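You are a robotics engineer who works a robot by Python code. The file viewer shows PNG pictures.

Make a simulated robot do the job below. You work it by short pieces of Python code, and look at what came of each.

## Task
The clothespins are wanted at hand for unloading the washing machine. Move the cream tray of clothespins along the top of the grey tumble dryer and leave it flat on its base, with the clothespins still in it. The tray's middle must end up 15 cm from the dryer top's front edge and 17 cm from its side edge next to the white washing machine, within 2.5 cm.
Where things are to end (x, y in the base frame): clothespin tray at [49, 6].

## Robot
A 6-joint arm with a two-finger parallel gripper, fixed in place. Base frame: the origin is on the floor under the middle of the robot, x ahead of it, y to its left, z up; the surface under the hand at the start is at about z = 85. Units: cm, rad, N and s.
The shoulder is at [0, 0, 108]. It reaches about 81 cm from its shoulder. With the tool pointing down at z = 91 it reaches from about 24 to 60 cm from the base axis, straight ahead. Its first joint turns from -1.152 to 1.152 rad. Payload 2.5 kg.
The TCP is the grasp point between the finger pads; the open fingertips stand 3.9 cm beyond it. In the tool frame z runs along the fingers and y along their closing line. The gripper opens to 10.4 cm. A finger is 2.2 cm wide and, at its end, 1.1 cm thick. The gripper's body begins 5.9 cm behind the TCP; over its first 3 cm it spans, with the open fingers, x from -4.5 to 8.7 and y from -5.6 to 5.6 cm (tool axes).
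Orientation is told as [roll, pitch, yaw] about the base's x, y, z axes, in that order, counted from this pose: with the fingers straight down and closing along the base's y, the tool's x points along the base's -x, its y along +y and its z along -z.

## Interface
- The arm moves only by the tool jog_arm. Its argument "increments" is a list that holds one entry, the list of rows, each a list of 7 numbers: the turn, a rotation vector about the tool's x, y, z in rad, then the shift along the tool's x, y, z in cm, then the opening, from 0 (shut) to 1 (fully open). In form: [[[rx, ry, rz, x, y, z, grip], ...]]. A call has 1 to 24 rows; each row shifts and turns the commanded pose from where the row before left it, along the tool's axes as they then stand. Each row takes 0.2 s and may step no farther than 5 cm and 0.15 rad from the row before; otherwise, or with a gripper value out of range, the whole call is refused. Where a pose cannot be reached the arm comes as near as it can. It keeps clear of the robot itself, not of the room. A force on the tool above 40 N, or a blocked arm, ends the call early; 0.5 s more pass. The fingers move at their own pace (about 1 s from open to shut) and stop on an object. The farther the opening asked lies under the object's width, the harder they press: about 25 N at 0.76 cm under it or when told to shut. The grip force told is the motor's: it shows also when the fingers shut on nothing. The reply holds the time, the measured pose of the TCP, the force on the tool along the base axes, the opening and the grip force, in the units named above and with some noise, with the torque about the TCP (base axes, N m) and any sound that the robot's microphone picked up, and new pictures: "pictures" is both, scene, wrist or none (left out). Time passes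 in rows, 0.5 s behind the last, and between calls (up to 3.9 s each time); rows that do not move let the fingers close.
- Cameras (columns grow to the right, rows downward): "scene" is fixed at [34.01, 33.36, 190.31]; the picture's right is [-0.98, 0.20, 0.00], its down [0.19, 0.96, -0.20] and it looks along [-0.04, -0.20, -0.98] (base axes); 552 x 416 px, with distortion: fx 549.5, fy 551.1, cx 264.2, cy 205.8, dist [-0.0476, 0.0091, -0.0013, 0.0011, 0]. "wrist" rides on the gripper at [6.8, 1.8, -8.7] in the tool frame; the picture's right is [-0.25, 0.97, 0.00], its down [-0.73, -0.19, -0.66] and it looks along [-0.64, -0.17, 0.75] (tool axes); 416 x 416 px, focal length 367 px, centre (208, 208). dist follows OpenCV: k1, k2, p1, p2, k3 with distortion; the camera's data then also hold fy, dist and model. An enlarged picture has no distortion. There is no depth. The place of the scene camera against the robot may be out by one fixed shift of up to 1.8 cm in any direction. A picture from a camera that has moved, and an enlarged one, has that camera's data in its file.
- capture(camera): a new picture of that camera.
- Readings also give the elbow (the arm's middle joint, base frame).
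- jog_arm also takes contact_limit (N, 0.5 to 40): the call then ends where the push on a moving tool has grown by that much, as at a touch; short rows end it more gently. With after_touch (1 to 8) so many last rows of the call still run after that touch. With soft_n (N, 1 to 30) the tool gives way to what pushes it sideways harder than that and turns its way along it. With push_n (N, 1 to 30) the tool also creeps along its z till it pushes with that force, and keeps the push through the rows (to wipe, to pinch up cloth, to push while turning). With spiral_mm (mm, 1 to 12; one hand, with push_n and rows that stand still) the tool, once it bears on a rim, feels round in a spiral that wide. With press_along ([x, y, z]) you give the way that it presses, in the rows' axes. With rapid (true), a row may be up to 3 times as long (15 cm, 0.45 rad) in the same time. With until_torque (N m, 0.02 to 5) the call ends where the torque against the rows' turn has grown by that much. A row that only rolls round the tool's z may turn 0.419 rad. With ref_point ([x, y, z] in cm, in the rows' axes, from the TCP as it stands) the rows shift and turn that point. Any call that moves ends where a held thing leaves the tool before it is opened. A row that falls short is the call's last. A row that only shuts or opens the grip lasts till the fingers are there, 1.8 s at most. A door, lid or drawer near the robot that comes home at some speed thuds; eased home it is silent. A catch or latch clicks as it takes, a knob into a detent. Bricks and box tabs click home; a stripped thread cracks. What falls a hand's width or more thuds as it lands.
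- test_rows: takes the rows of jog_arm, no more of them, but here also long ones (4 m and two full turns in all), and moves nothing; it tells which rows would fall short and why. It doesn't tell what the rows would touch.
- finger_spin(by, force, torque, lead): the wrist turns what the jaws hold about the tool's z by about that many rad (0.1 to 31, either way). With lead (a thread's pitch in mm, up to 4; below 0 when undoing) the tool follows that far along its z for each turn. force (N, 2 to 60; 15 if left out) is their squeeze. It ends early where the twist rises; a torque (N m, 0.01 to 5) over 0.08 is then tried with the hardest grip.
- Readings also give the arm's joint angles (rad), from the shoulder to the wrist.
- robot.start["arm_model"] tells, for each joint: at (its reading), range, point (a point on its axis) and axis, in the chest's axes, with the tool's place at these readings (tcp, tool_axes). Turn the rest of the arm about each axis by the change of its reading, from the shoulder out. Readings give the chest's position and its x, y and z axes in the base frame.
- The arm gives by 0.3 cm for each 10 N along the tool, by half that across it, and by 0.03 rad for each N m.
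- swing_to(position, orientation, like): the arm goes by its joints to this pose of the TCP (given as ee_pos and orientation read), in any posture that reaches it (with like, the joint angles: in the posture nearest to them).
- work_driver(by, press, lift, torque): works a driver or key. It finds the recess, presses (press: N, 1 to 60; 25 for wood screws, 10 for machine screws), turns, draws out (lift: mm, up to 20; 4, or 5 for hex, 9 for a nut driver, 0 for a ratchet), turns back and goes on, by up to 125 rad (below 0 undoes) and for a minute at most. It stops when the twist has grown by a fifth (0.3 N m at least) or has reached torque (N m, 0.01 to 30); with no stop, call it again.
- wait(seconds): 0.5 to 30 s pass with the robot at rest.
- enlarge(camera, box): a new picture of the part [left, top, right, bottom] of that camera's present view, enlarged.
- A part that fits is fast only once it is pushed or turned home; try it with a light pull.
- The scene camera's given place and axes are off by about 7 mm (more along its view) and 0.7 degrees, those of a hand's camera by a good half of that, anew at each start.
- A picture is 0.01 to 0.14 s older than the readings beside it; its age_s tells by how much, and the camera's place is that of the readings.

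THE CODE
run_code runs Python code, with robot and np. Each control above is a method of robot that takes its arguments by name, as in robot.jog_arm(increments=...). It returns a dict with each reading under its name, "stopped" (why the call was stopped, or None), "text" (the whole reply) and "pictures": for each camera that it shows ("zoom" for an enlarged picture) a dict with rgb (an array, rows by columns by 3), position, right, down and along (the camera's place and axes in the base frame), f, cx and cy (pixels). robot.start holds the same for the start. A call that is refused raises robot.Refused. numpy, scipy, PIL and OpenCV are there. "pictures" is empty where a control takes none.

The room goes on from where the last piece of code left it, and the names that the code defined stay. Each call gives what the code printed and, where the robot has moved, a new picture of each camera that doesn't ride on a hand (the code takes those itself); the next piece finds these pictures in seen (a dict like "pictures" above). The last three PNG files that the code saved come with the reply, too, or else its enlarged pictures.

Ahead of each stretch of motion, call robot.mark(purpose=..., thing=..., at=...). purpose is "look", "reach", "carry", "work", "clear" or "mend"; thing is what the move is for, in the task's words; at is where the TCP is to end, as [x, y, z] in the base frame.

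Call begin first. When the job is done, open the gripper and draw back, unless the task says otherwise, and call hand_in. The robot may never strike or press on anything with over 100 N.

Request:
begin()

```text
The code runs in /workdir/runs/start0.
time_s: 0.0
ee_pos: [37.79, 11.09, 112.63]
orientation: [0.002, 0.0, 0.0]
wrist_force: [-0.5, 0.4, 0.4]
moment: [-0.01, -0.04, -0.01]
width: 10.41
grasp_force: 0.1
joint angles: [-0.284, 0.309, 0.0, 1.55, -0.445, 1.525, -0.162]
elbow: [12.12, 3.68, 138.56]
chest position: [0.03, -0.03, 108.03]
chest axes: [[1.0, 0.0002, 0.0], [-0.0002, 1.0, 0.0], [0.0, 0.0, 1.0]]
at 0 s; pictures: scene
```

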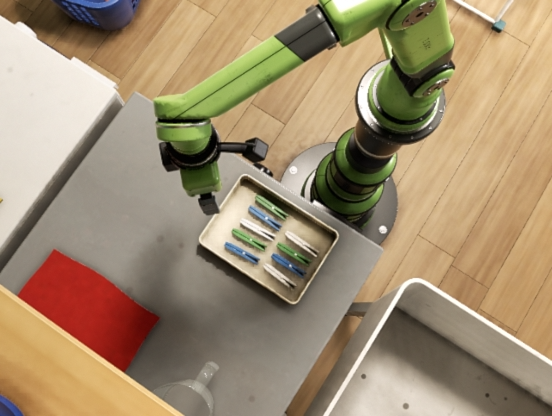

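```python
import numpy as np, cv2
from PIL import Image
print(robot.start.keys())
print(robot.start['text'])
print(robot.start['arm_model'])
s=robot.capture(camera='scene'); S=s['pictures']['scene']
print({k:v for k,v in S.items() if k!='rgb'})
w=robot.capture(camera='wrist'); W=w['pictures']['wrist']
print({k:v for k,v in W.items() if k!='rgb'})
Image.fromarray(S['rgb']).resize((1104,832),Image.LANCZOS).save('s0.png')
Image.fromarray(W['rgb']).resize((832,832),Image.LANCZOS).save('w0.png')
z=robot.enlarge(camera='scene',box=[180,155,360,320]); Z=z['pictures']['zoom']
print({k:v for k,v in Z.items() if k!='rgb'}, Z['rgb'].shape)
Image.fromarray(Z['rgb']).save('z0.png')
```

```text
dict_keys(['stopped', 'text', 'time_s', 'ee_pos', 'orientation', 'wrist_force', 'moment', 'width', 'grasp_force', 'joint angles', 'elbow', 'chest position', 'chest axes', 'pictures', 'arm_model'])
time_s: 0.0
ee_pos: [37.79, 11.09, 112.63]
orientation: [0.002, 0.0, 0.0]
wrist_force: [-0.5, 0.4, 0.4]
moment: [-0.01, -0.04, -0.01]
width: 10.41
grasp_force: 0.1
joint angles: [-0.284, 0.309, 0.0, 1.55, -0.445, 1.525, -0.162]
elbow: [12.12, 3.68, 138.56]
chest position: [0.03, -0.03, 108.03]
chest axes: [[1.0, 0.0002, 0.0], [-0.0002, 1.0, 0.0], [0.0, 0.0, 1.0]]
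{'at': [-0.28466, 0.3091, 0.0, 1.54933, -0.44436, 1.52472, -0.16179], 'range': [[-1.11701, 1.11701], [-1.46608, 2.05949], [0.0, 0.0], [0.03491, 2.56563], [-2.86234, 2.86234], [-2.86234, 2.86234], [-3.00197, 3.00197]], 'point': [[0.0, 0.0, -11.5], [0.0, 0.0, 0.0], [2.89, 0.85, 9.43], [12.14, 3.55, 30.6], [20.84, 6.1, 30.77], [37.73, 11.04, 25.56], [37.74, 11.05, 19.16]], 'axis': [[0.0, 0.0, -1.0], [-0.2808, 0.9598, 0.0], [0.0, 0.0, 0.0], [-0.2808, 0.9598, 0.0], [0.9203, 0.2692, -0.2838], [0.1394, 0.8554, -0.4989], [0.0006, 0.0014, -1.0]], 'slides': [False, False, False, False, False, False, False], 'tcp': [37.74, 11.07, 4.71], 'tool_axes': [[-1.0, -0.0004, -0.0006], [-0.0004, 1.0, 0.0014], [0.0006, 0.0014, -1.0]]}
{'position': array([ 34.01,  33.36, 190.31]), 'right': array([-0.9803,  0.1973,  0.    ]), 'down': array([ 0.1934,  0.9606, -0.1997]), 'along': array([-0.0394, -0.1958, -0.9799]), 'f': 549.5, 'cx': 264.2, 'cy': 205.8, 'fy': 551.1, 'dist': array([-0.0476,  0.0091, -0.0013,  0.0011,  0.    ]), 'model': 'radial', 'age_s': 0.093}
{'position': array([ 30.9 ,  12.79, 121.37]), 'right': array([0.2522, 0.9676, 0.0023]), 'down': array([ 0.7287, -0.1915,  0.6576]), 'along': array([ 0.6368, -0.1641, -0.7534]), 'f': 367.2, 'cx': 208.0, 'cy': 208.0, 'age_s': 0.046}
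{'position': array([ 34.01,  33.36, 190.31]), 'right': array([-0.9803,  0.1973,  0.    ]), 'down': array([ 0.1934,  0.9606, -0.1997]), 'along': array([-0.0394, -0.1958, -0.9799]), 'f': 1388.1, 'cx': 261.5, 'cy': 128.1, 'age_s': 0.093} (417, 552, 3)
at 0 s; pictures: s0.png, w0.png, z0.png
```

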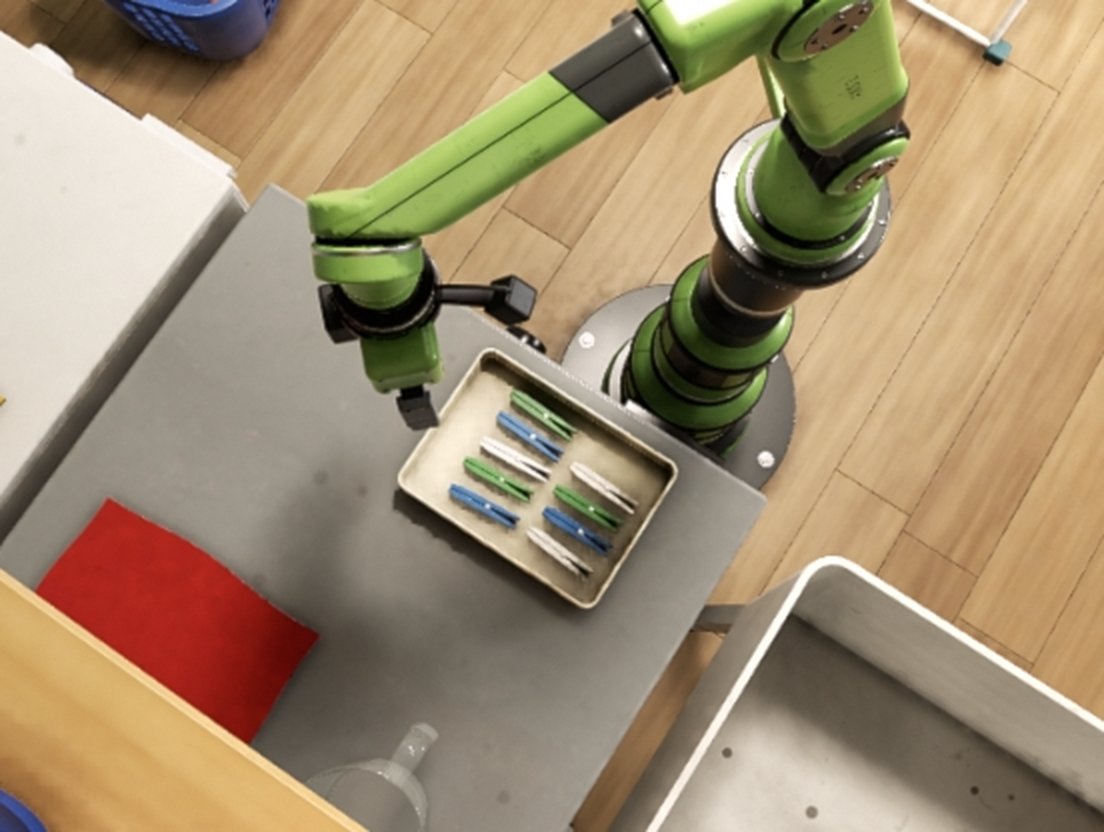

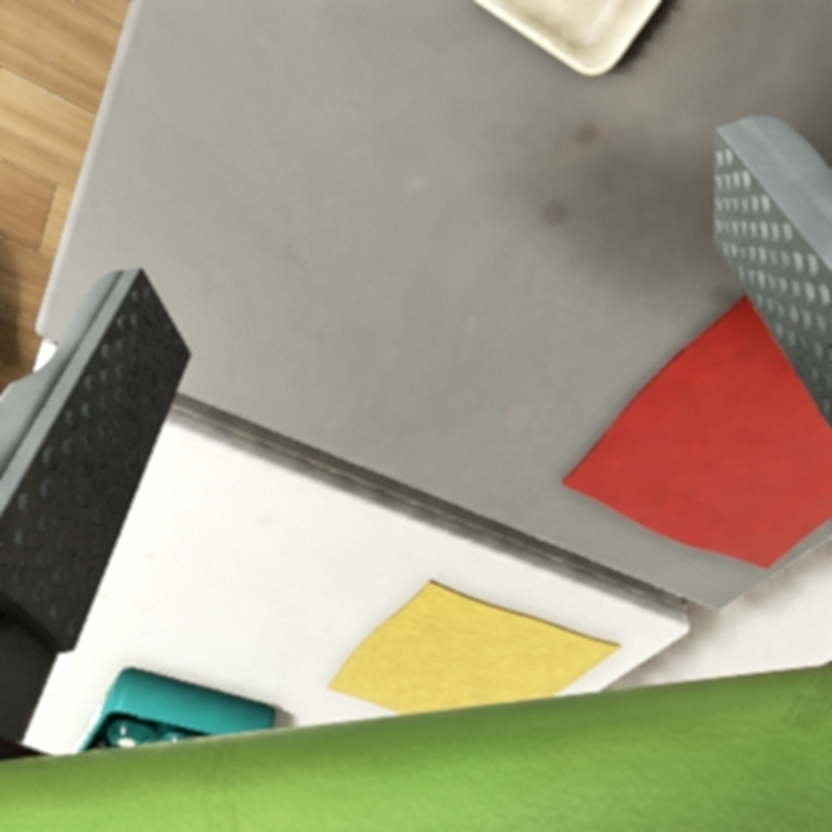

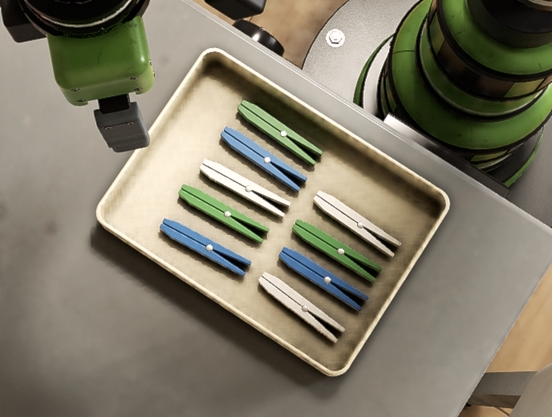

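```python
def ray(P,u,v):
    if 'dist' in P:
        K=np.array([[P['f'],0,P['cx']],[0,P['fy'],P['cy']],[0,0,1]])
        x,y=cv2.undistortPoints(np.array([[[u,v]]],float),K,np.array(P['dist']))[0,0]
    else:
        x=(u-P['cx'])/P['f']; y=(v-P['cy'])/P['f']
    d=P['along']+x*P['right']+y*P['down']
    return np.array(P['position'],float),d
def hit(P,u,v,z):
    o,d=ray(P,u,v); return o+d*(z-o[2])/d[2]
def proj(P,p):
    q=np.array(p,float)-P['position']
    x=q@P['right']/(q@P['along']); y=q@P['down']/(q@P['along'])
    if 'dist' in P:
        k1,k2,p1,p2,k3=P['dist']; r2=x*x+y*y
        c=1+k1*r2+k2*r2*r2
        x,y=x*c+2*p1*x*y+p2*(r2+2*x*x), y*c+p1*(r2+2*y*y)+2*p2*x*y
    return np.array([P['cx']+P['f']*x,P['cy']+P.get('fy',P['f'])*y])
def tri(obs):
    A=np.zeros((3,3));b=np.zeros(3)
    for P,u,v in obs:
        o,d=ray(P,u,v); d=d/np.linalg.norm(d); M=np.eye(3)-np.outer(d,d); A+=M;b+=M@o
    p=np.linalg.solve(A,b)
    return p,[ (proj(P,p)-[u,v]).round(1) for P,u,v in obs]
np.set_printoptions(precision=2,suppress=True)
for n,(u,v) in dict(FL=(271,183),FR=(766,497),sideL=(0,545),sideR=(567,831)).items():
    print(n,hit(S,u/2,v/2,85))
for n,(u,v) in dict(a=(211,43),b=(454,198),c=(338,381),d=(92,216)).items():
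    print(n,hit(Z,u,v,88))
print('corner dryer',tri([(S,271/2,183/2),(W,36/2,331/2)]))
print('red corner',tri([(S,109/2,499/2),(W,564/2,483/2)]))
print('spot',tri([(S,321/2,478/2),(W,554/2,212/2)]))
print('spot2',tri([(S,362/2,491/2),(W,587/2,133/2)]))
print('tray corner',tri([(Z,96,216),(W,594/2,74/2)]))
print(hit(W,18,165.5,85),hit(W,66,0,85),hit(W,90,197,85),hit(W,360,304,85))
zs=[]
for i,b in enumerate([[190,165,270,250],[270,215,350,310],[100,80,280,230]]):
    z=robot.enlarge(camera='scene',box=b)['pictures']['zoom']; zs.append(z)
    Image.fromarray(z['rgb']).resize((z['rgb'].shape[1]*2,z['rgb'].shape[0]*2),Image.LANCZOS).save(f'z{i+1}.png')
```

```text
FL [ 50.97 -16.28  85.  ]
FR [ 8.97 25.07 85.  ]
sideL [82.46 15.13 85.  ]
sideR [34.04 51.27 85.  ]
a [32.36  5.67 88.  ]
b [16.89 20.95 88.  ]
c [28.15 32.36 88.  ]
d [43.55 16.96 88.  ]
corner dryer (array([ 51.52, -18.33,  80.94]), [array([ 0.4, -0.7]), array([1.5, 0.3])])
red corner (array([71.45, 13.09, 84.35]), [array([1.2, 2.1]), array([-2.6,  1.7])])
spot (array([50.53, 15.13, 84.07]), [array([2.3, 2.2]), array([-3.9,  4.6])])
spot2 (array([46.6 , 17.25, 84.61]), [array([3.1, 2.1]), array([-4.1,  6.6])])
tray corner (array([42.75, 17.44, 87.97]), [array([7.8, 4.1]), array([-3.8,  7.6])])
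[ 49.37 -15.34  85.  ] [34.98 -1.08 85.  ] [55.99 -9.27 85.  ] [89.27 24.47 85.  ]
at 0 s; pictures: z1.png, z2.png, z3.png
```

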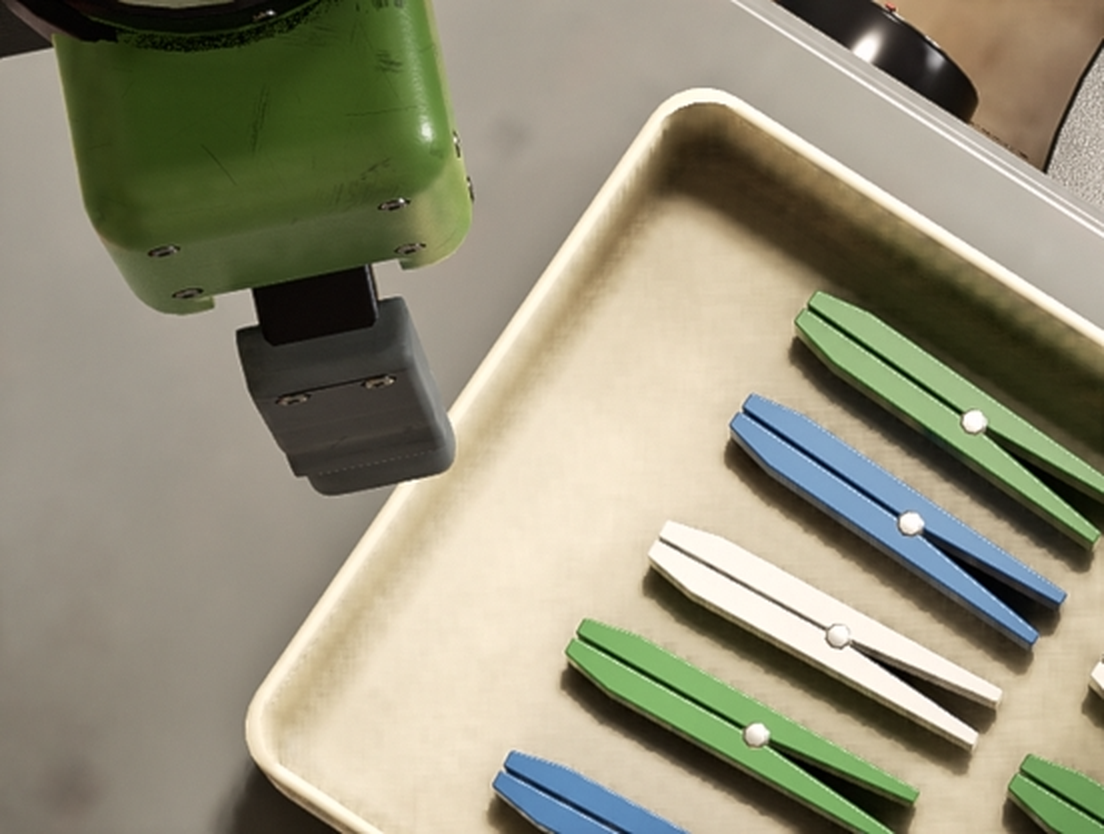

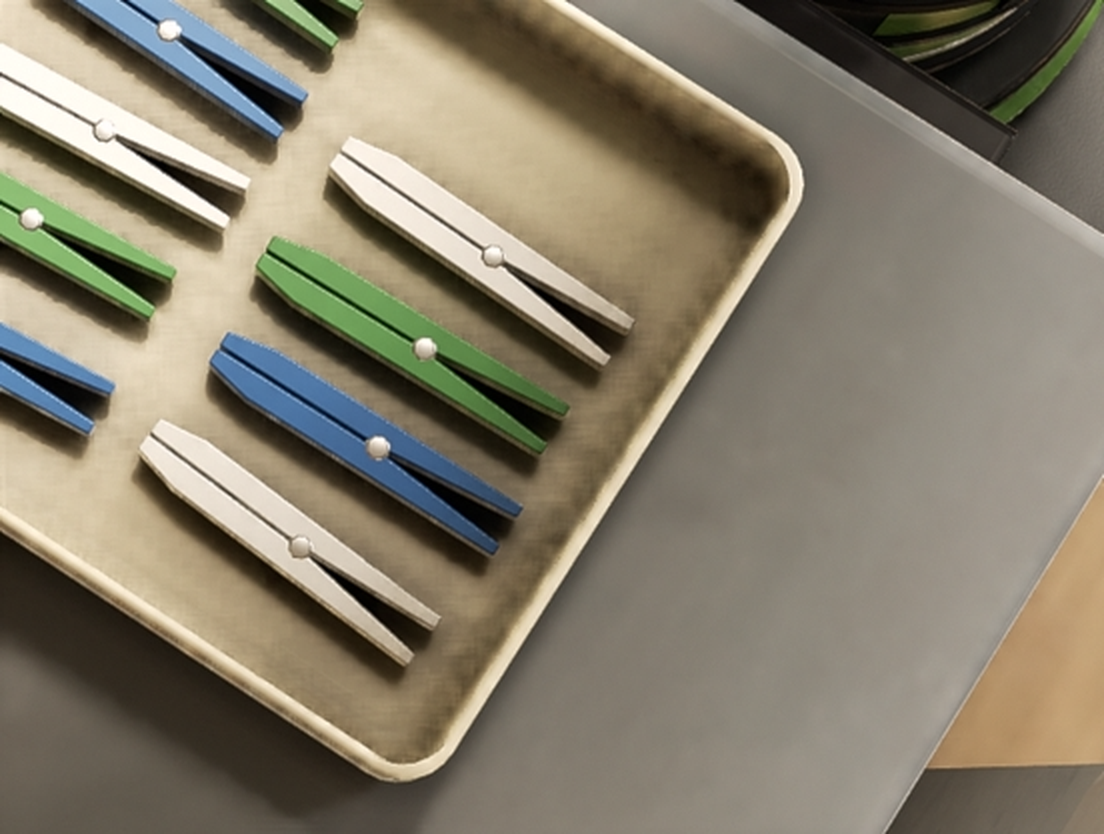

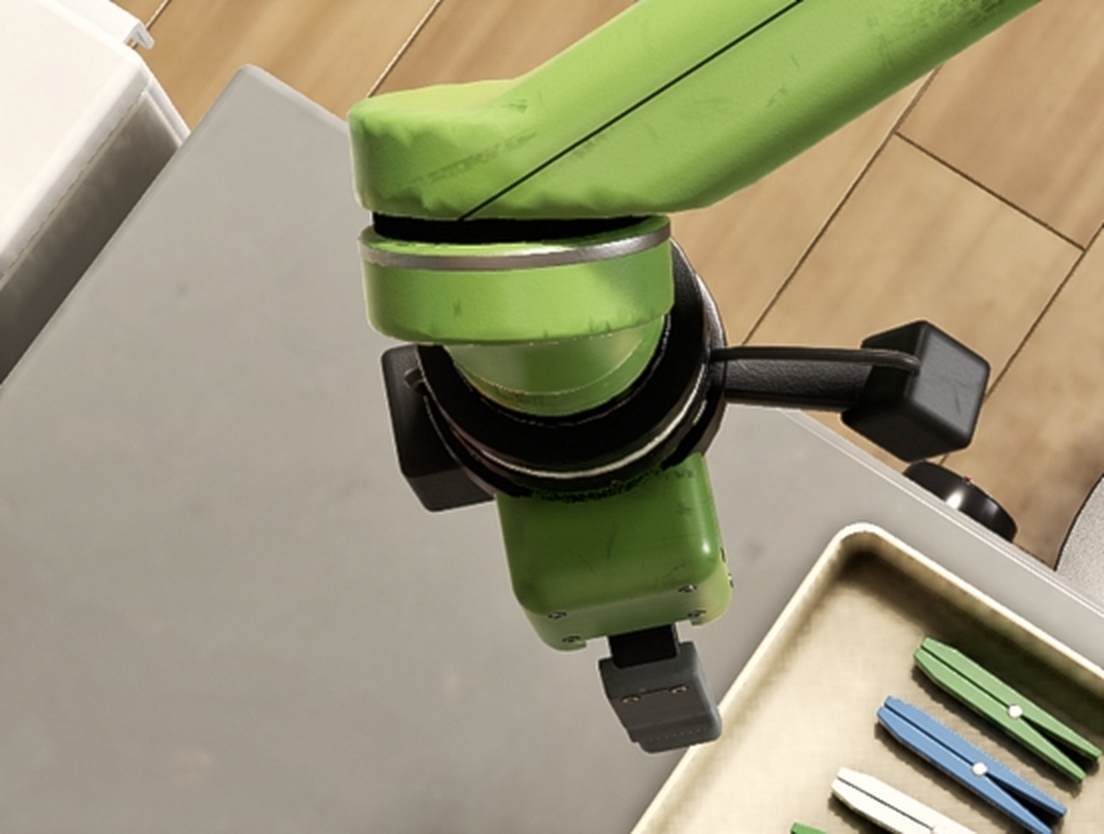

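```python
def projN(P,p):
    q=p-P['position']
    x=q@P['right']/(q@P['along']); y=q@P['down']/(q@P['along'])
    if 'dist' in P:
        k1,k2,p1,p2,k3=P['dist']; r2=x*x+y*y
        c=1+k1*r2+k2*r2*r2
        x,y=x*c+2*p1*x*y+p2*(r2+2*x*x), y*c+p1*(r2+2*y*y)+2*p2*x*y
    return P['cx']+P['f']*x,P['cy']+P.get('fy',P['f'])*y
e1=np.array([-0.7126,0.7016,0]); e2=np.array([0.7016,0.7126,0])
def rect(P,c,z,ha=14,hb=11,sc=40,grid=True):
    a=np.arange(-ha*sc,ha*sc)/sc; b=np.arange(-hb*sc,hb*sc)/sc
    A,B=np.meshgrid(a,b)
    p=np.array([c[0],c[1],z])+A[...,None]*e1+B[...,None]*e2
    u,v=projN(P,p)
    im=cv2.remap(P['rgb'],u.astype('f4'),v.astype('f4'),cv2.INTER_CUBIC)
    if grid:
        for i in range(-ha,ha):
            for j in range(-hb,hb):
                cv2.circle(im,((i+ha)*sc,(j+hb)*sc),3 if i%5==0 and j%5==0 else 1,(255,0,0),-1)
    return im
c0=np.array([30.24,18.98])
Image.fromarray(rect(Z,c0,88)).save('r88.png')
Image.fromarray(rect(Z,c0,86)).save('r86.png')
zw=robot.enlarge(camera='wrist',box=[225,0,345,120])['pictures']['zoom']
Image.fromarray(zw['rgb']).resize((832,832),Image.LANCZOS).save('zw.png')
```

```text
at 0 s; pictures: r88.png, r86.png, zw.png
```

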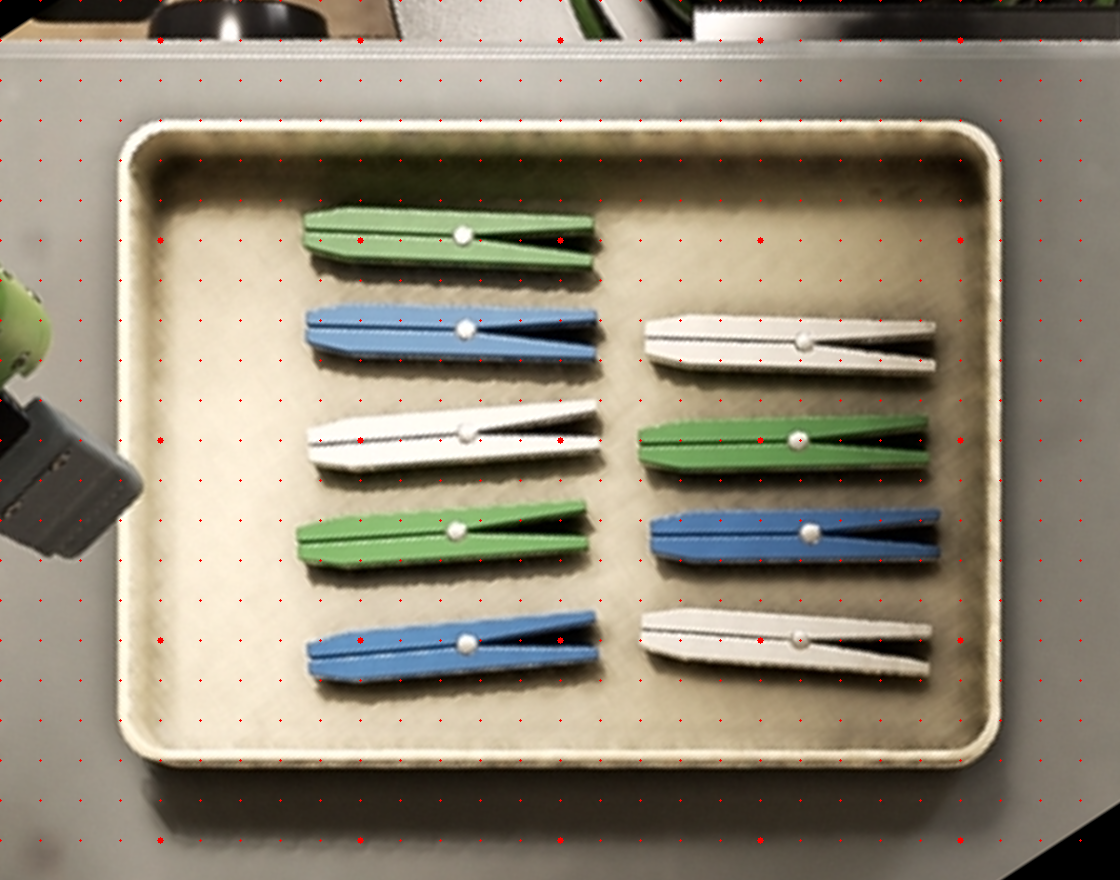

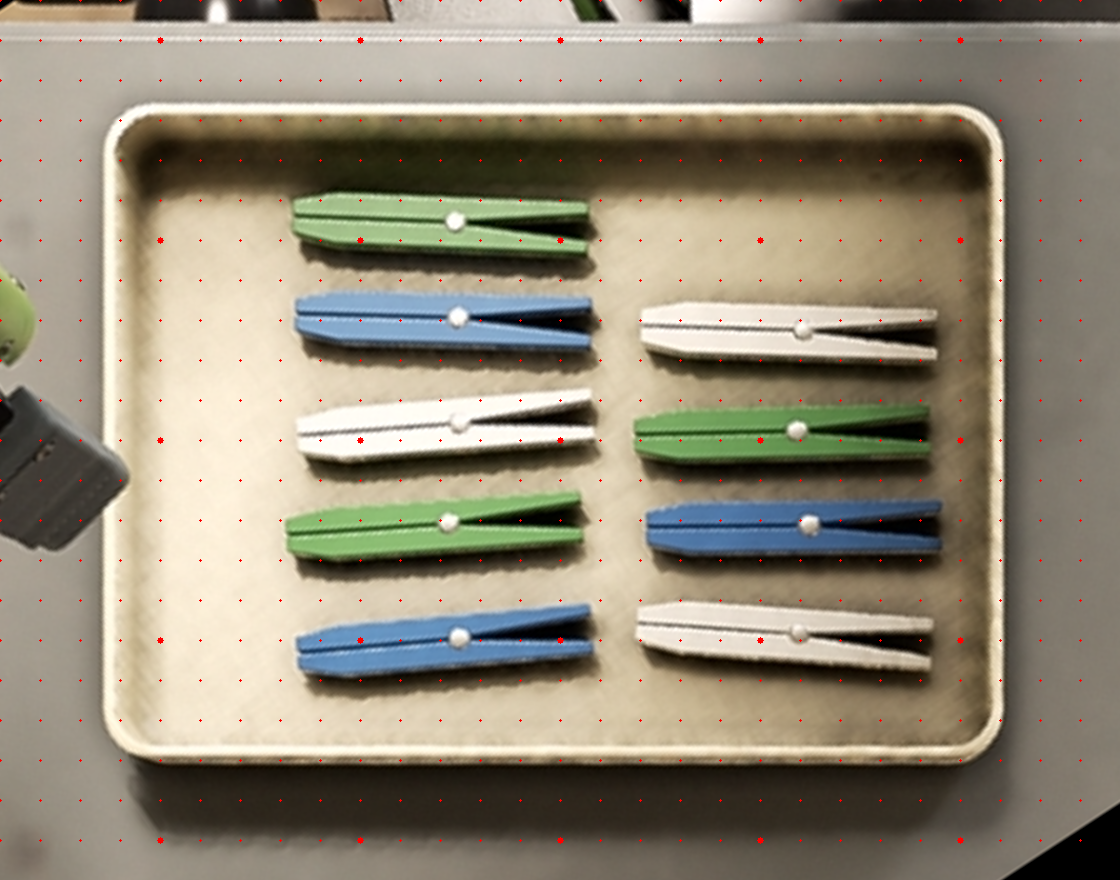

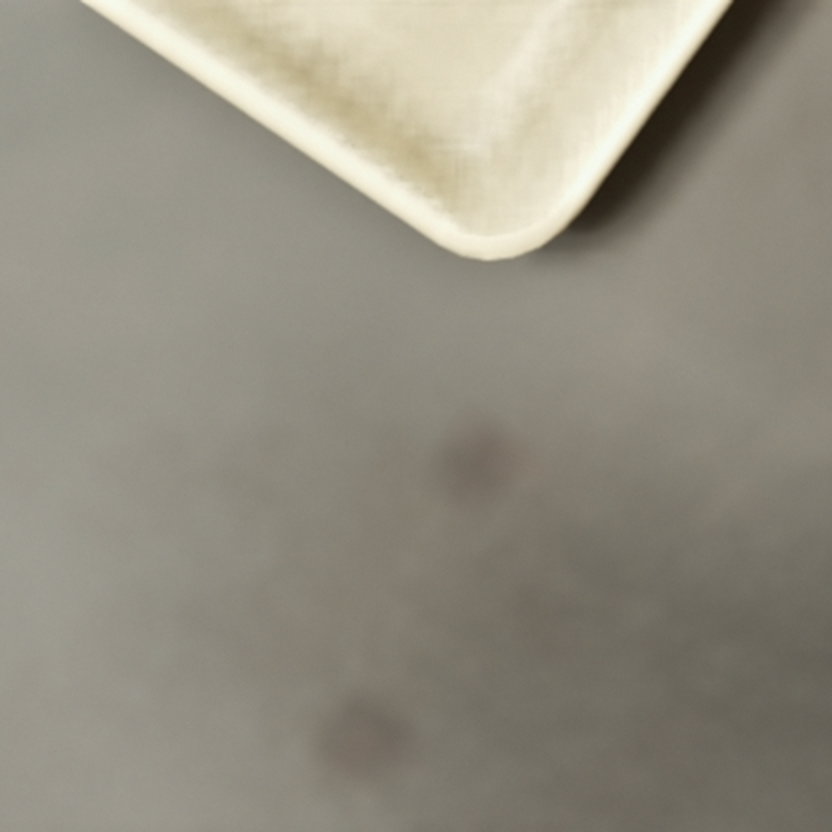

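```python
from scipy.spatial.transform import Rotation as Rot
R0=np.diag([-1.,1,-1])
def Rof(o): return Rot.from_euler('xyz',o).as_matrix()@R0
def rows_from(p,R,poses):
    rows=[]; p=np.array(p,float)
    for q,Q,g in poses:
        rv=Rot.from_matrix(R.T@Q).as_rotvec(); d=R.T@(np.array(q)-p)
        rows.append([*map(float,rv),*map(float,d),float(g)]); p=np.array(q,float);R=Q
    return rows
def line(p,R,q,Q,g0,g1,n,ease=True):
    rv=Rot.from_matrix(R.T@Q).as_rotvec(); out=[]
    for i in range(1,n+1):
        t=i/n; s=t*t*(3-2*t) if ease else t
        out.append((np.array(p)+(np.array(q)-np.array(p))*s,R@Rot.from_rotvec(rv*s).as_matrix(),g1 if g0 is None else g0+(g1-g0)*s))
    return out
for zz in (88,89):
    a=hit(zw,100*zw['rgb'].shape[1]/832,0,zz); b=hit(zw,440*zw['rgb'].shape[1]/832,232*zw['rgb'].shape[1]/832,zz)
    c=hit(zw,565*zw['rgb'].shape[1]/832,215*zw['rgb'].shape[1]/832,zz); d=hit(zw,720*zw['rgb'].shape[1]/832,0,zz)
    C=np.array([*c0,zz])
    print(zz,[((x-C)@e1,(x-C)@e2) for x in (a,b,c,d)])
yaw=np.arctan2(0.7126,0.7016)
Rg=Rof([0,0,yaw])
st=robot.start; p=np.array(st['ee_pos']); R=Rof(st['orientation'])
G=np.array([37.2,11.8,89.8]); E=np.array([49,6,89.8])-10.85*e1
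t=robot.test_rows(increments=[rows_from(p,R,[(G+[0,0,7.5],Rg,.35),(G,Rg,.35),(G+[0,0,2.5],Rg,0),(E+[0,0,2.5],Rg,0),(E,Rg,0),(E+[0,0,12],Rg,.35)])])
print(t['text'],E)
```

```text
88 [(np.float64(-9.435467323745382), np.float64(1.7330545714883636)), (np.float64(-9.474479292855781), np.float64(6.748028432748816)), (np.float64(-8.5551841692013), np.float64(7.954254964023808)), (np.float64(-5.832520324780184), np.float64(7.994088583349524))]
89 [(np.float64(-9.296952270591488), np.float64(1.5628120611051322)), (np.float64(-9.334795166608975), np.float64(6.4275020188216665)), (np.float64(-8.4430485932588), np.float64(7.597581515896033)), (np.float64(-5.801974914987552), np.float64(7.636221439707045))]
every row is in reach [56.73 -1.61 89.8 ]
at 0 s; pictures: scene
```

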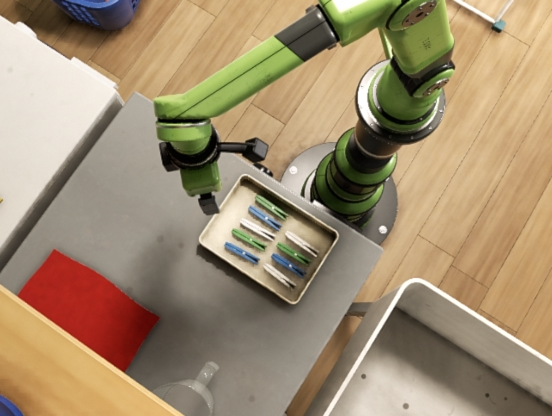

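```python
G=np.array([*c0,89.8])-9.55*e1
robot.mark(purpose='reach',thing='cream tray of clothespins',at=[float(x) for x in G])
P1=G+[0,0,7.0]
r=robot.jog_arm(increments=[rows_from(p,R,line(p,R,P1,Rg,1.0,0.33,10))],pictures='wrist')
print(r['text']); W1=r['pictures']['wrist']
W1=robot.capture(camera='wrist')['pictures']['wrist']
Image.fromarray(W1['rgb']).resize((832,832),Image.LANCZOS).save('w1.png')
Image.fromarray(rect(W1,c0,88)).save('rw88.png')
```

```text
time_s: 2.6
ee_pos: [36.98, 12.44, 96.99]
orientation: [0.0, 0.0, 0.794]
wrist_force: [0.1, 0.0, 0.0]
moment: [0.02, 0.02, -0.01]
width: 3.33
grasp_force: 0.0
joint angles: [-0.319, 0.508, 0.0, 1.873, -0.236, 0.89, -0.71]
elbow: [17.54, 5.9, 135.42]
joints allow a turn about the tool's z of: [3.665, -2.269]
chest position: [0.03, -0.03, 108.03]
chest axes: [[1.0, 0.0, 0.0], [0.0, 1.0, 0.0], [0.0, 0.0, 1.0]]
at 3 s; pictures: scene, w1.png, rw88.png
```

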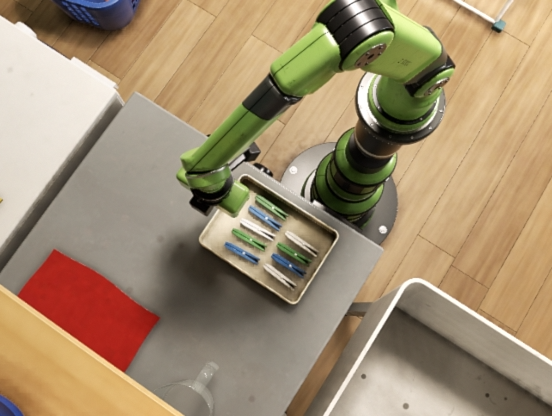

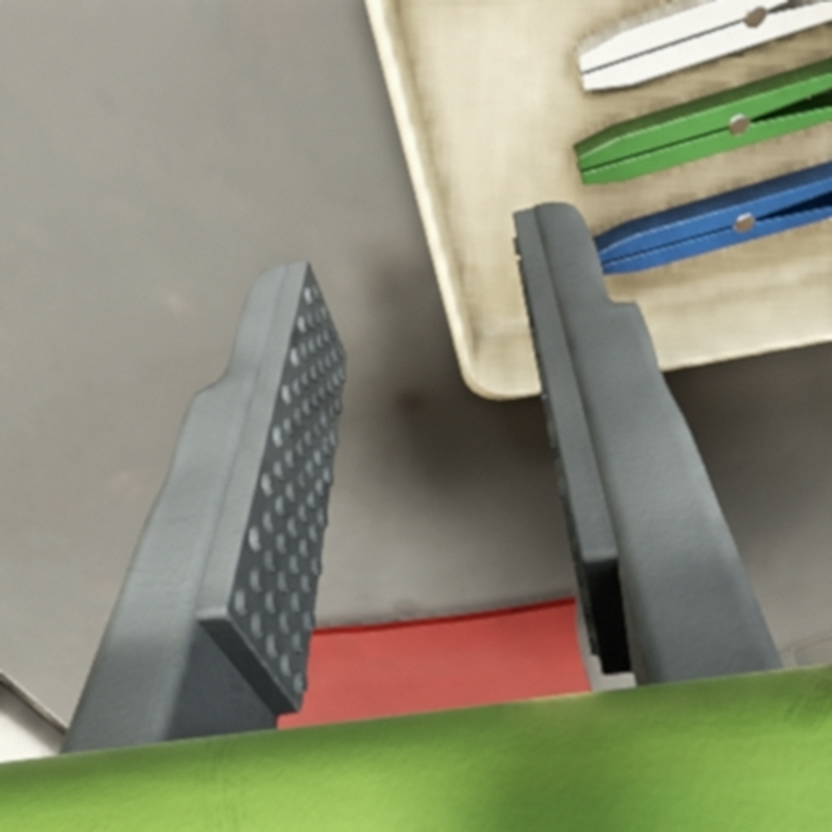

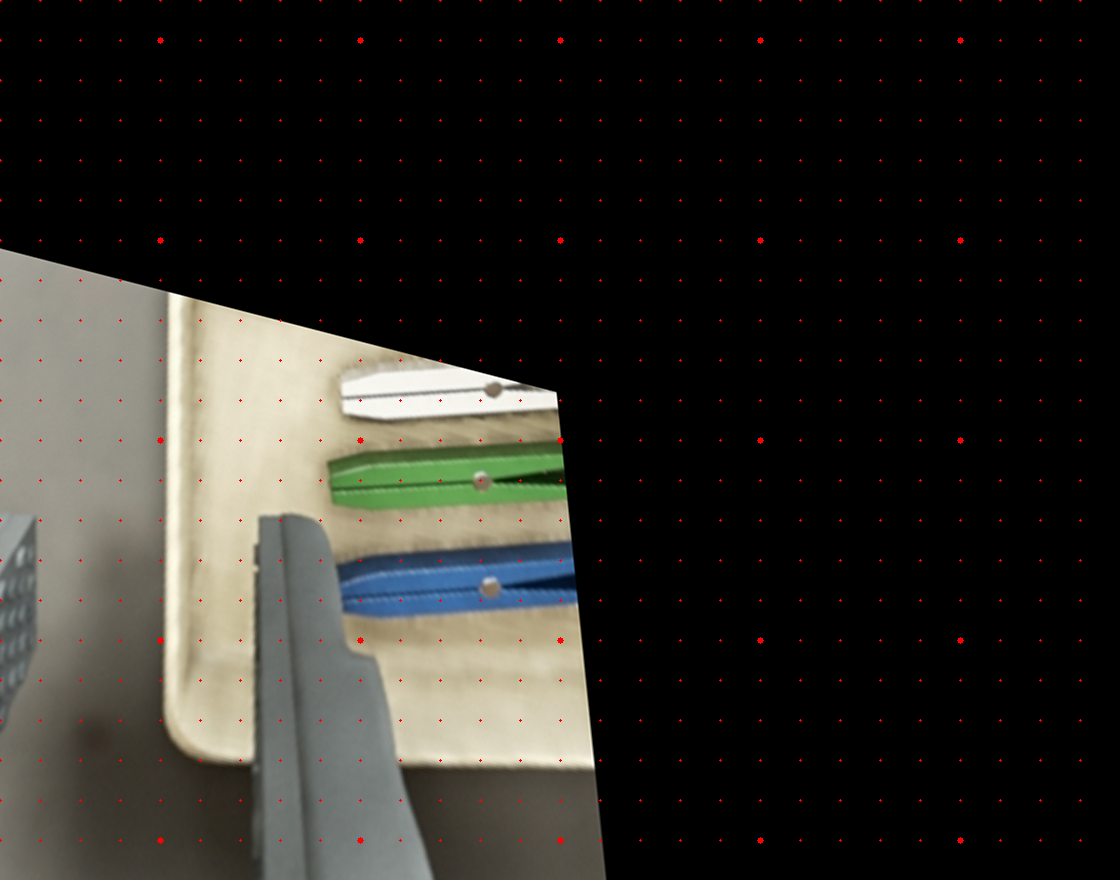

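```python
print('spot2',tri([(W1,410/2,403/2),(W,587/2,133/2)]))
print('spot3',tri([(W1,405/2,607/2),(W,722/2,298/2)]))
print('light',tri([(W1,176/2,302/2),(W,418/2,182/2)]))
print('corner',tri([(W1,476/2,392/2),(W,594/2,74/2)]))
pp=np.array(r['ee_pos']);RR=Rof(r['orientation'])
for sx in (1.1,-1.1):
    for sy in (-1,1):
        print(sx,sy,2*proj(W1,pp+RR@[sx,sy*r['width']/2,3.9]))
for zz in (87,88,89):
    C=np.array([*c0,zz])
    print(zz,[np.array([(x-C)@e1,(x-C)@e2]) for x in (hit(W1,374/2,0,zz),hit(W1,466/2,365/2,zz),hit(W1,700/2,366/2,zz))])
print('tcp',(pp-C)@e1,(pp-C)@e2)
# pin springs
for (a,b),(u,v) in zip([(249,187),(228,213),(209,248)],[(754,16),(739,125),(743,222)]):
    print(tri([(Z,a,b),(W1,u/2,v/2)]), hit(Z,a,b,86.3),hit(W1,u/2,v/2,86.3))
```

```text
spot2 (array([46.2 , 17.63, 84.53]), [array([ 2. , -0.5]), array([-0.9,  1.4])])
spot3 (array([58.14, 24.4 , 84.11]), [array([ 1.4, -0.3]), array([-0.9,  1. ])])
light (array([46.56,  8.71, 84.38]), [array([3.6, 0.2]), array([-1.8,  1.3])])
corner (array([42.37, 17.76, 87.83]), [array([ 2.1, -0.8]), array([-0.8,  1.6])])
1.1 -1 [327.49 235.  ]
1.1 1 [502.43 192.5 ]
-1.1 -1 [362.29 329.39]
-1.1 1 [521.87 294.45]
87 [array([-9.69, -3.46]), array([-9.81,  7.17]), array([-2.59,  9.08])]
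88 [array([-9.59, -3.64]), array([-9.7 ,  6.42]), array([-2.87,  8.23])]
89 [array([-9.49, -3.82]), array([-9.6 ,  5.67]), array([-3.15,  7.38])]
tcp -9.391388 0.06837999999999848
(array([31.11, 17.06, 87.62]), [array([ 7.5, -1.6]), array([-9.9, 12.1])]) [31.66 16.86 86.3 ] [30.5  17.68 86.3 ]
(array([33.01, 18.71, 87.3 ]), [array([ 7.9, -0.7]), array([-9.9,  9.6])]) [33.6  18.49 86.3 ] [32.5  19.32 86.3 ]
(array([34.89, 21.01, 86.87]), [array([8.4, 0. ]), array([-9.7,  7.8])]) [35.51 20.81 86.3 ] [34.37 21.5  86.3 ]
at 3 s; pictures: none, as the robot has not moved
```

```python
G=np.array([*c0,89.85])-9.52*e1+0.1*e2
Rg=Rof([0,0,0.798])
robot.mark(purpose='reach',thing='cream tray of clothespins',at=[float(x) for x in G])
r=robot.jog_arm(increments=[rows_from(pp,RR,line(pp,RR,G,Rg,None,0.33,6,ease=False))],contact_limit=6)
print(r['text'])
if r['stopped'] is None:
    r=robot.jog_arm(increments=[[[0,0,0,0,0,0,0.0]]],pictures='wrist')
    print(r['text'])
W2=robot.capture(camera='wrist')['pictures']['wrist']
Image.fromarray(W2['rgb']).resize((832,832),Image.LANCZOS).save('w2.png')
```

```text
time_s: 5.9
ee_pos: [37.19, 12.27, 89.69]
orientation: [0.0, 0.002, 0.794]
wrist_force: [0.5, -0.4, -0.2]
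moment: [-0.01, 0.01, 0.03]
width: 3.33
grasp_force: 0.1
joint angles: [-0.319, 0.672, 0.0, 1.918, -0.166, 0.644, -0.642]
elbow: [21.39, 7.09, 132.06]
joints allow a turn about the tool's z of: [3.665, -2.269]
chest position: [0.03, -0.03, 108.03]
chest axes: [[1.0, 0.0, 0.0], [0.0, 1.0, 0.0], [0.0, 0.0, 1.0]]
time_s: 6.9
ee_pos: [37.18, 12.27, 89.68]
orientation: [0.0, 0.003, 0.795]
wrist_force: [-0.4, 0.2, 0.3]
mean force: [-0.1, 0.06, -0.16]
moment: [-0.02, -0.02, -0.06]
width: 0.34
grasp_force: 22.1
joint angles: [-0.319, 0.672, 0.0, 1.918, -0.166, 0.644, -0.641]
elbow: [21.39, 7.09, 132.06]
joints allow a turn about the tool's z of: [3.665, -2.269]
chest position: [0.03, -0.03, 108.03]
chest axes: [[1.0, 0.0, 0.0], [0.0, 1.0, 0.0], [0.0, 0.0, 1.0]]
at 7 s; pictures: scene, w2.png
```

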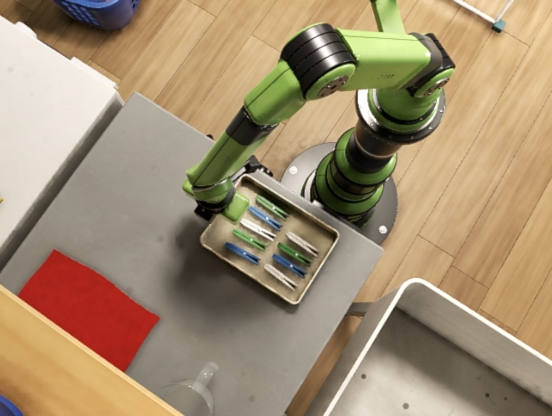

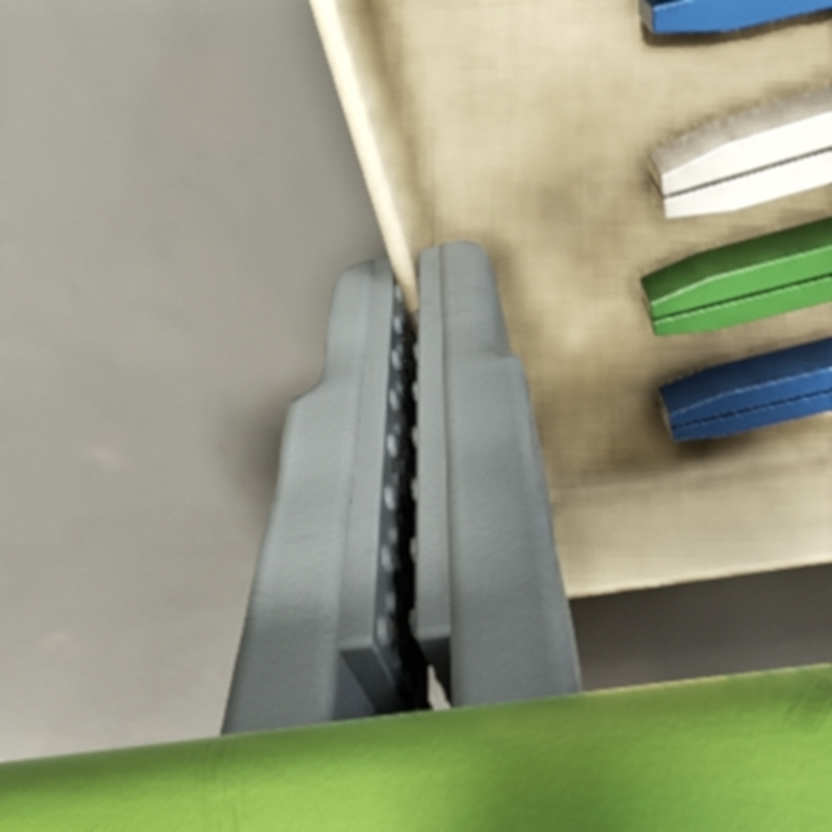

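```python
S2=robot.capture(camera='scene')['pictures']['scene']
Z2=robot.enlarge(camera='scene',box=[180,155,360,320])['pictures']['zoom']
FL=np.array([50.97,-16.28,85])
cc=(FL+30*e1+20*e2)[:2]
Image.fromarray(rect(S2,cc,85,ha=35,hb=25,sc=16)).save('rd.png')
Image.fromarray(rect(Z2,c0,88)).save('r88.png')
pp=np.array(r['ee_pos']);RR=Rof(r['orientation'])
for dz in (3.9,3.4,3,2.5,2,1.5): print(dz,2*proj(W2,pp+RR@[1.1,0,dz]))
for zz in (87,87.5,88,88.5):
    C=np.array([*c0,zz]); print(zz,(hit(W2,700/2,580/2,zz)-C)@e2,(hit(W1,700/2,366/2,zz)-C)@e2,(pp-C)@e2)
```

```text
3.9 [403.67 210.19]
3.4 [403.33 222.67]
3 [403.03 233.19]
2.5 [402.65 247.05]
2 [402.24 261.77]
1.5 [401.8  277.45]
87 10.037283584006934 9.082385595131198 0.0875580000000003
87.5 9.304468143657285 8.656780005927702 0.0875580000000003
88 8.571652703307638 8.231174416724201 0.0875580000000003
88.5 7.838837262957994 7.805568827520704 0.0875580000000003
at 7 s; pictures: rd.png, r88.png
```

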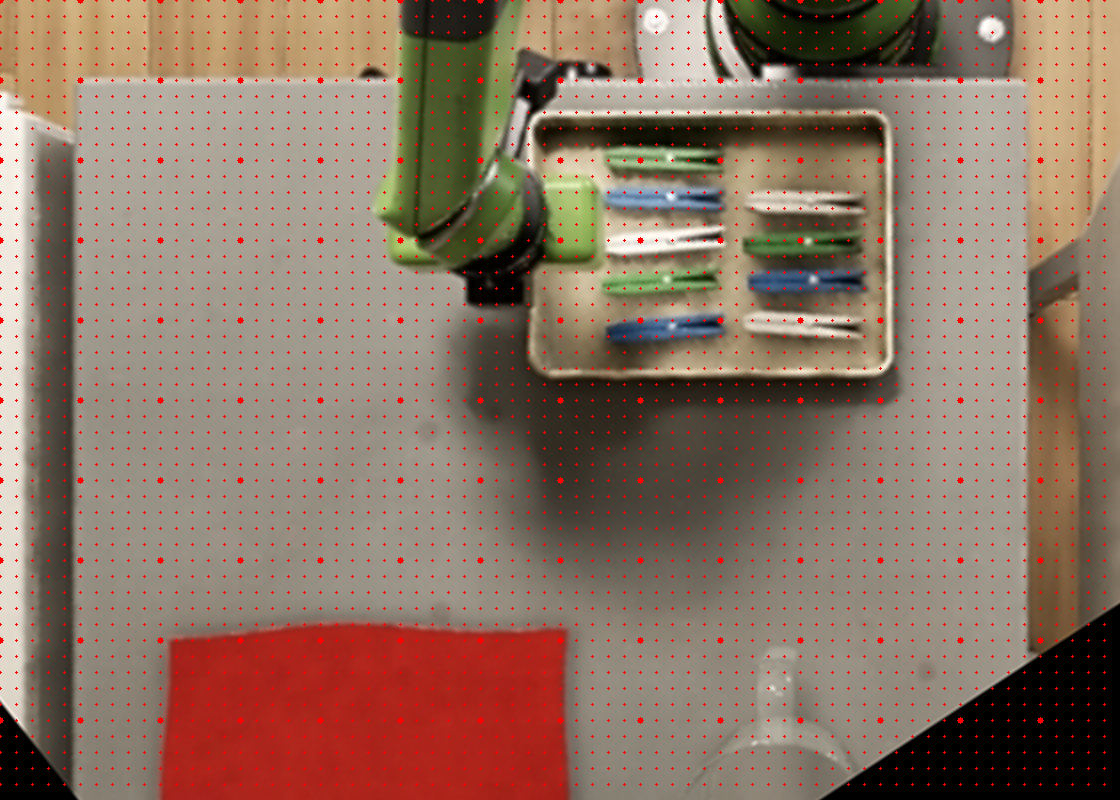

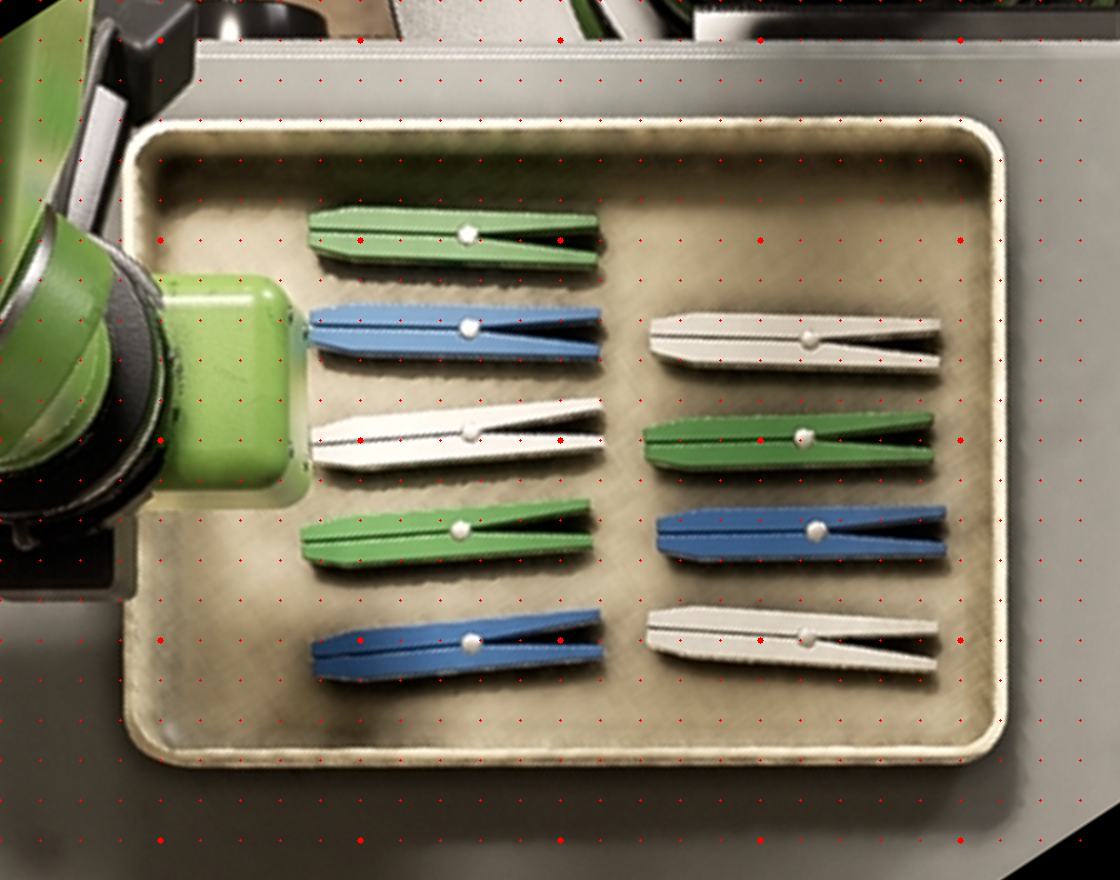

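```python
D=np.array([19.6,-13.35,0]); E=pp+D
robot.mark(purpose='carry',thing='cream tray of clothespins',at=[float(x) for x in E])
n=20; poses=[]
sm=lambda t:(lambda t:t*t*(3-2*t))(min(1,max(0,t)))
for i in range(1,n+1):
    t=i/n
    h=1.3*sm(t/0.2)*sm((1-t)/0.25)
    poses.append((pp+D*sm((t-0.05)/0.85)+[0,0,h],RR,0.0))
r=robot.jog_arm(increments=[rows_from(pp,RR,poses)],pictures='wrist')
print(r['text'])
W3=robot.capture(camera='wrist')['pictures']['wrist']
Image.fromarray(W3['rgb']).resize((832,832),Image.LANCZOS).save('w3.png')
Z3=robot.enlarge(camera='scene',box=[50,80,290,290])['pictures']['zoom']
cg=(FL+16.7*e1+14.95*e2)[:2]
Image.fromarray(rect(Z3,cg,88.2,ha=20,hb=17,sc=25)).save('rg.png')
```

```text
time_s: 9.1
ee_pos: [45.67, 6.34, 91.15]
orientation: [0.003, 0.004, 0.797]
wrist_force: [0.5, 0.0, -0.4]
moment: [0.0, 0.0, 0.0]
width: 0.0
grasp_force: 22.5
joint angles: [-0.136, 0.791, 0.0, 1.569, -0.241, 0.916, -0.902]
elbow: [25.42, 3.6, 129.32]
joints allow a turn about the tool's z of: [3.84, -2.094]
chest position: [0.03, -0.03, 108.03]
chest axes: [[1.0, 0.0, 0.0], [0.0, 1.0, 0.0], [0.0, 0.0, 1.0]]
stopped in row 9: the held thing left the tool; the commanded pose is now the measured one
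at 9 s; pictures: scene, w3.png, rg.png
```

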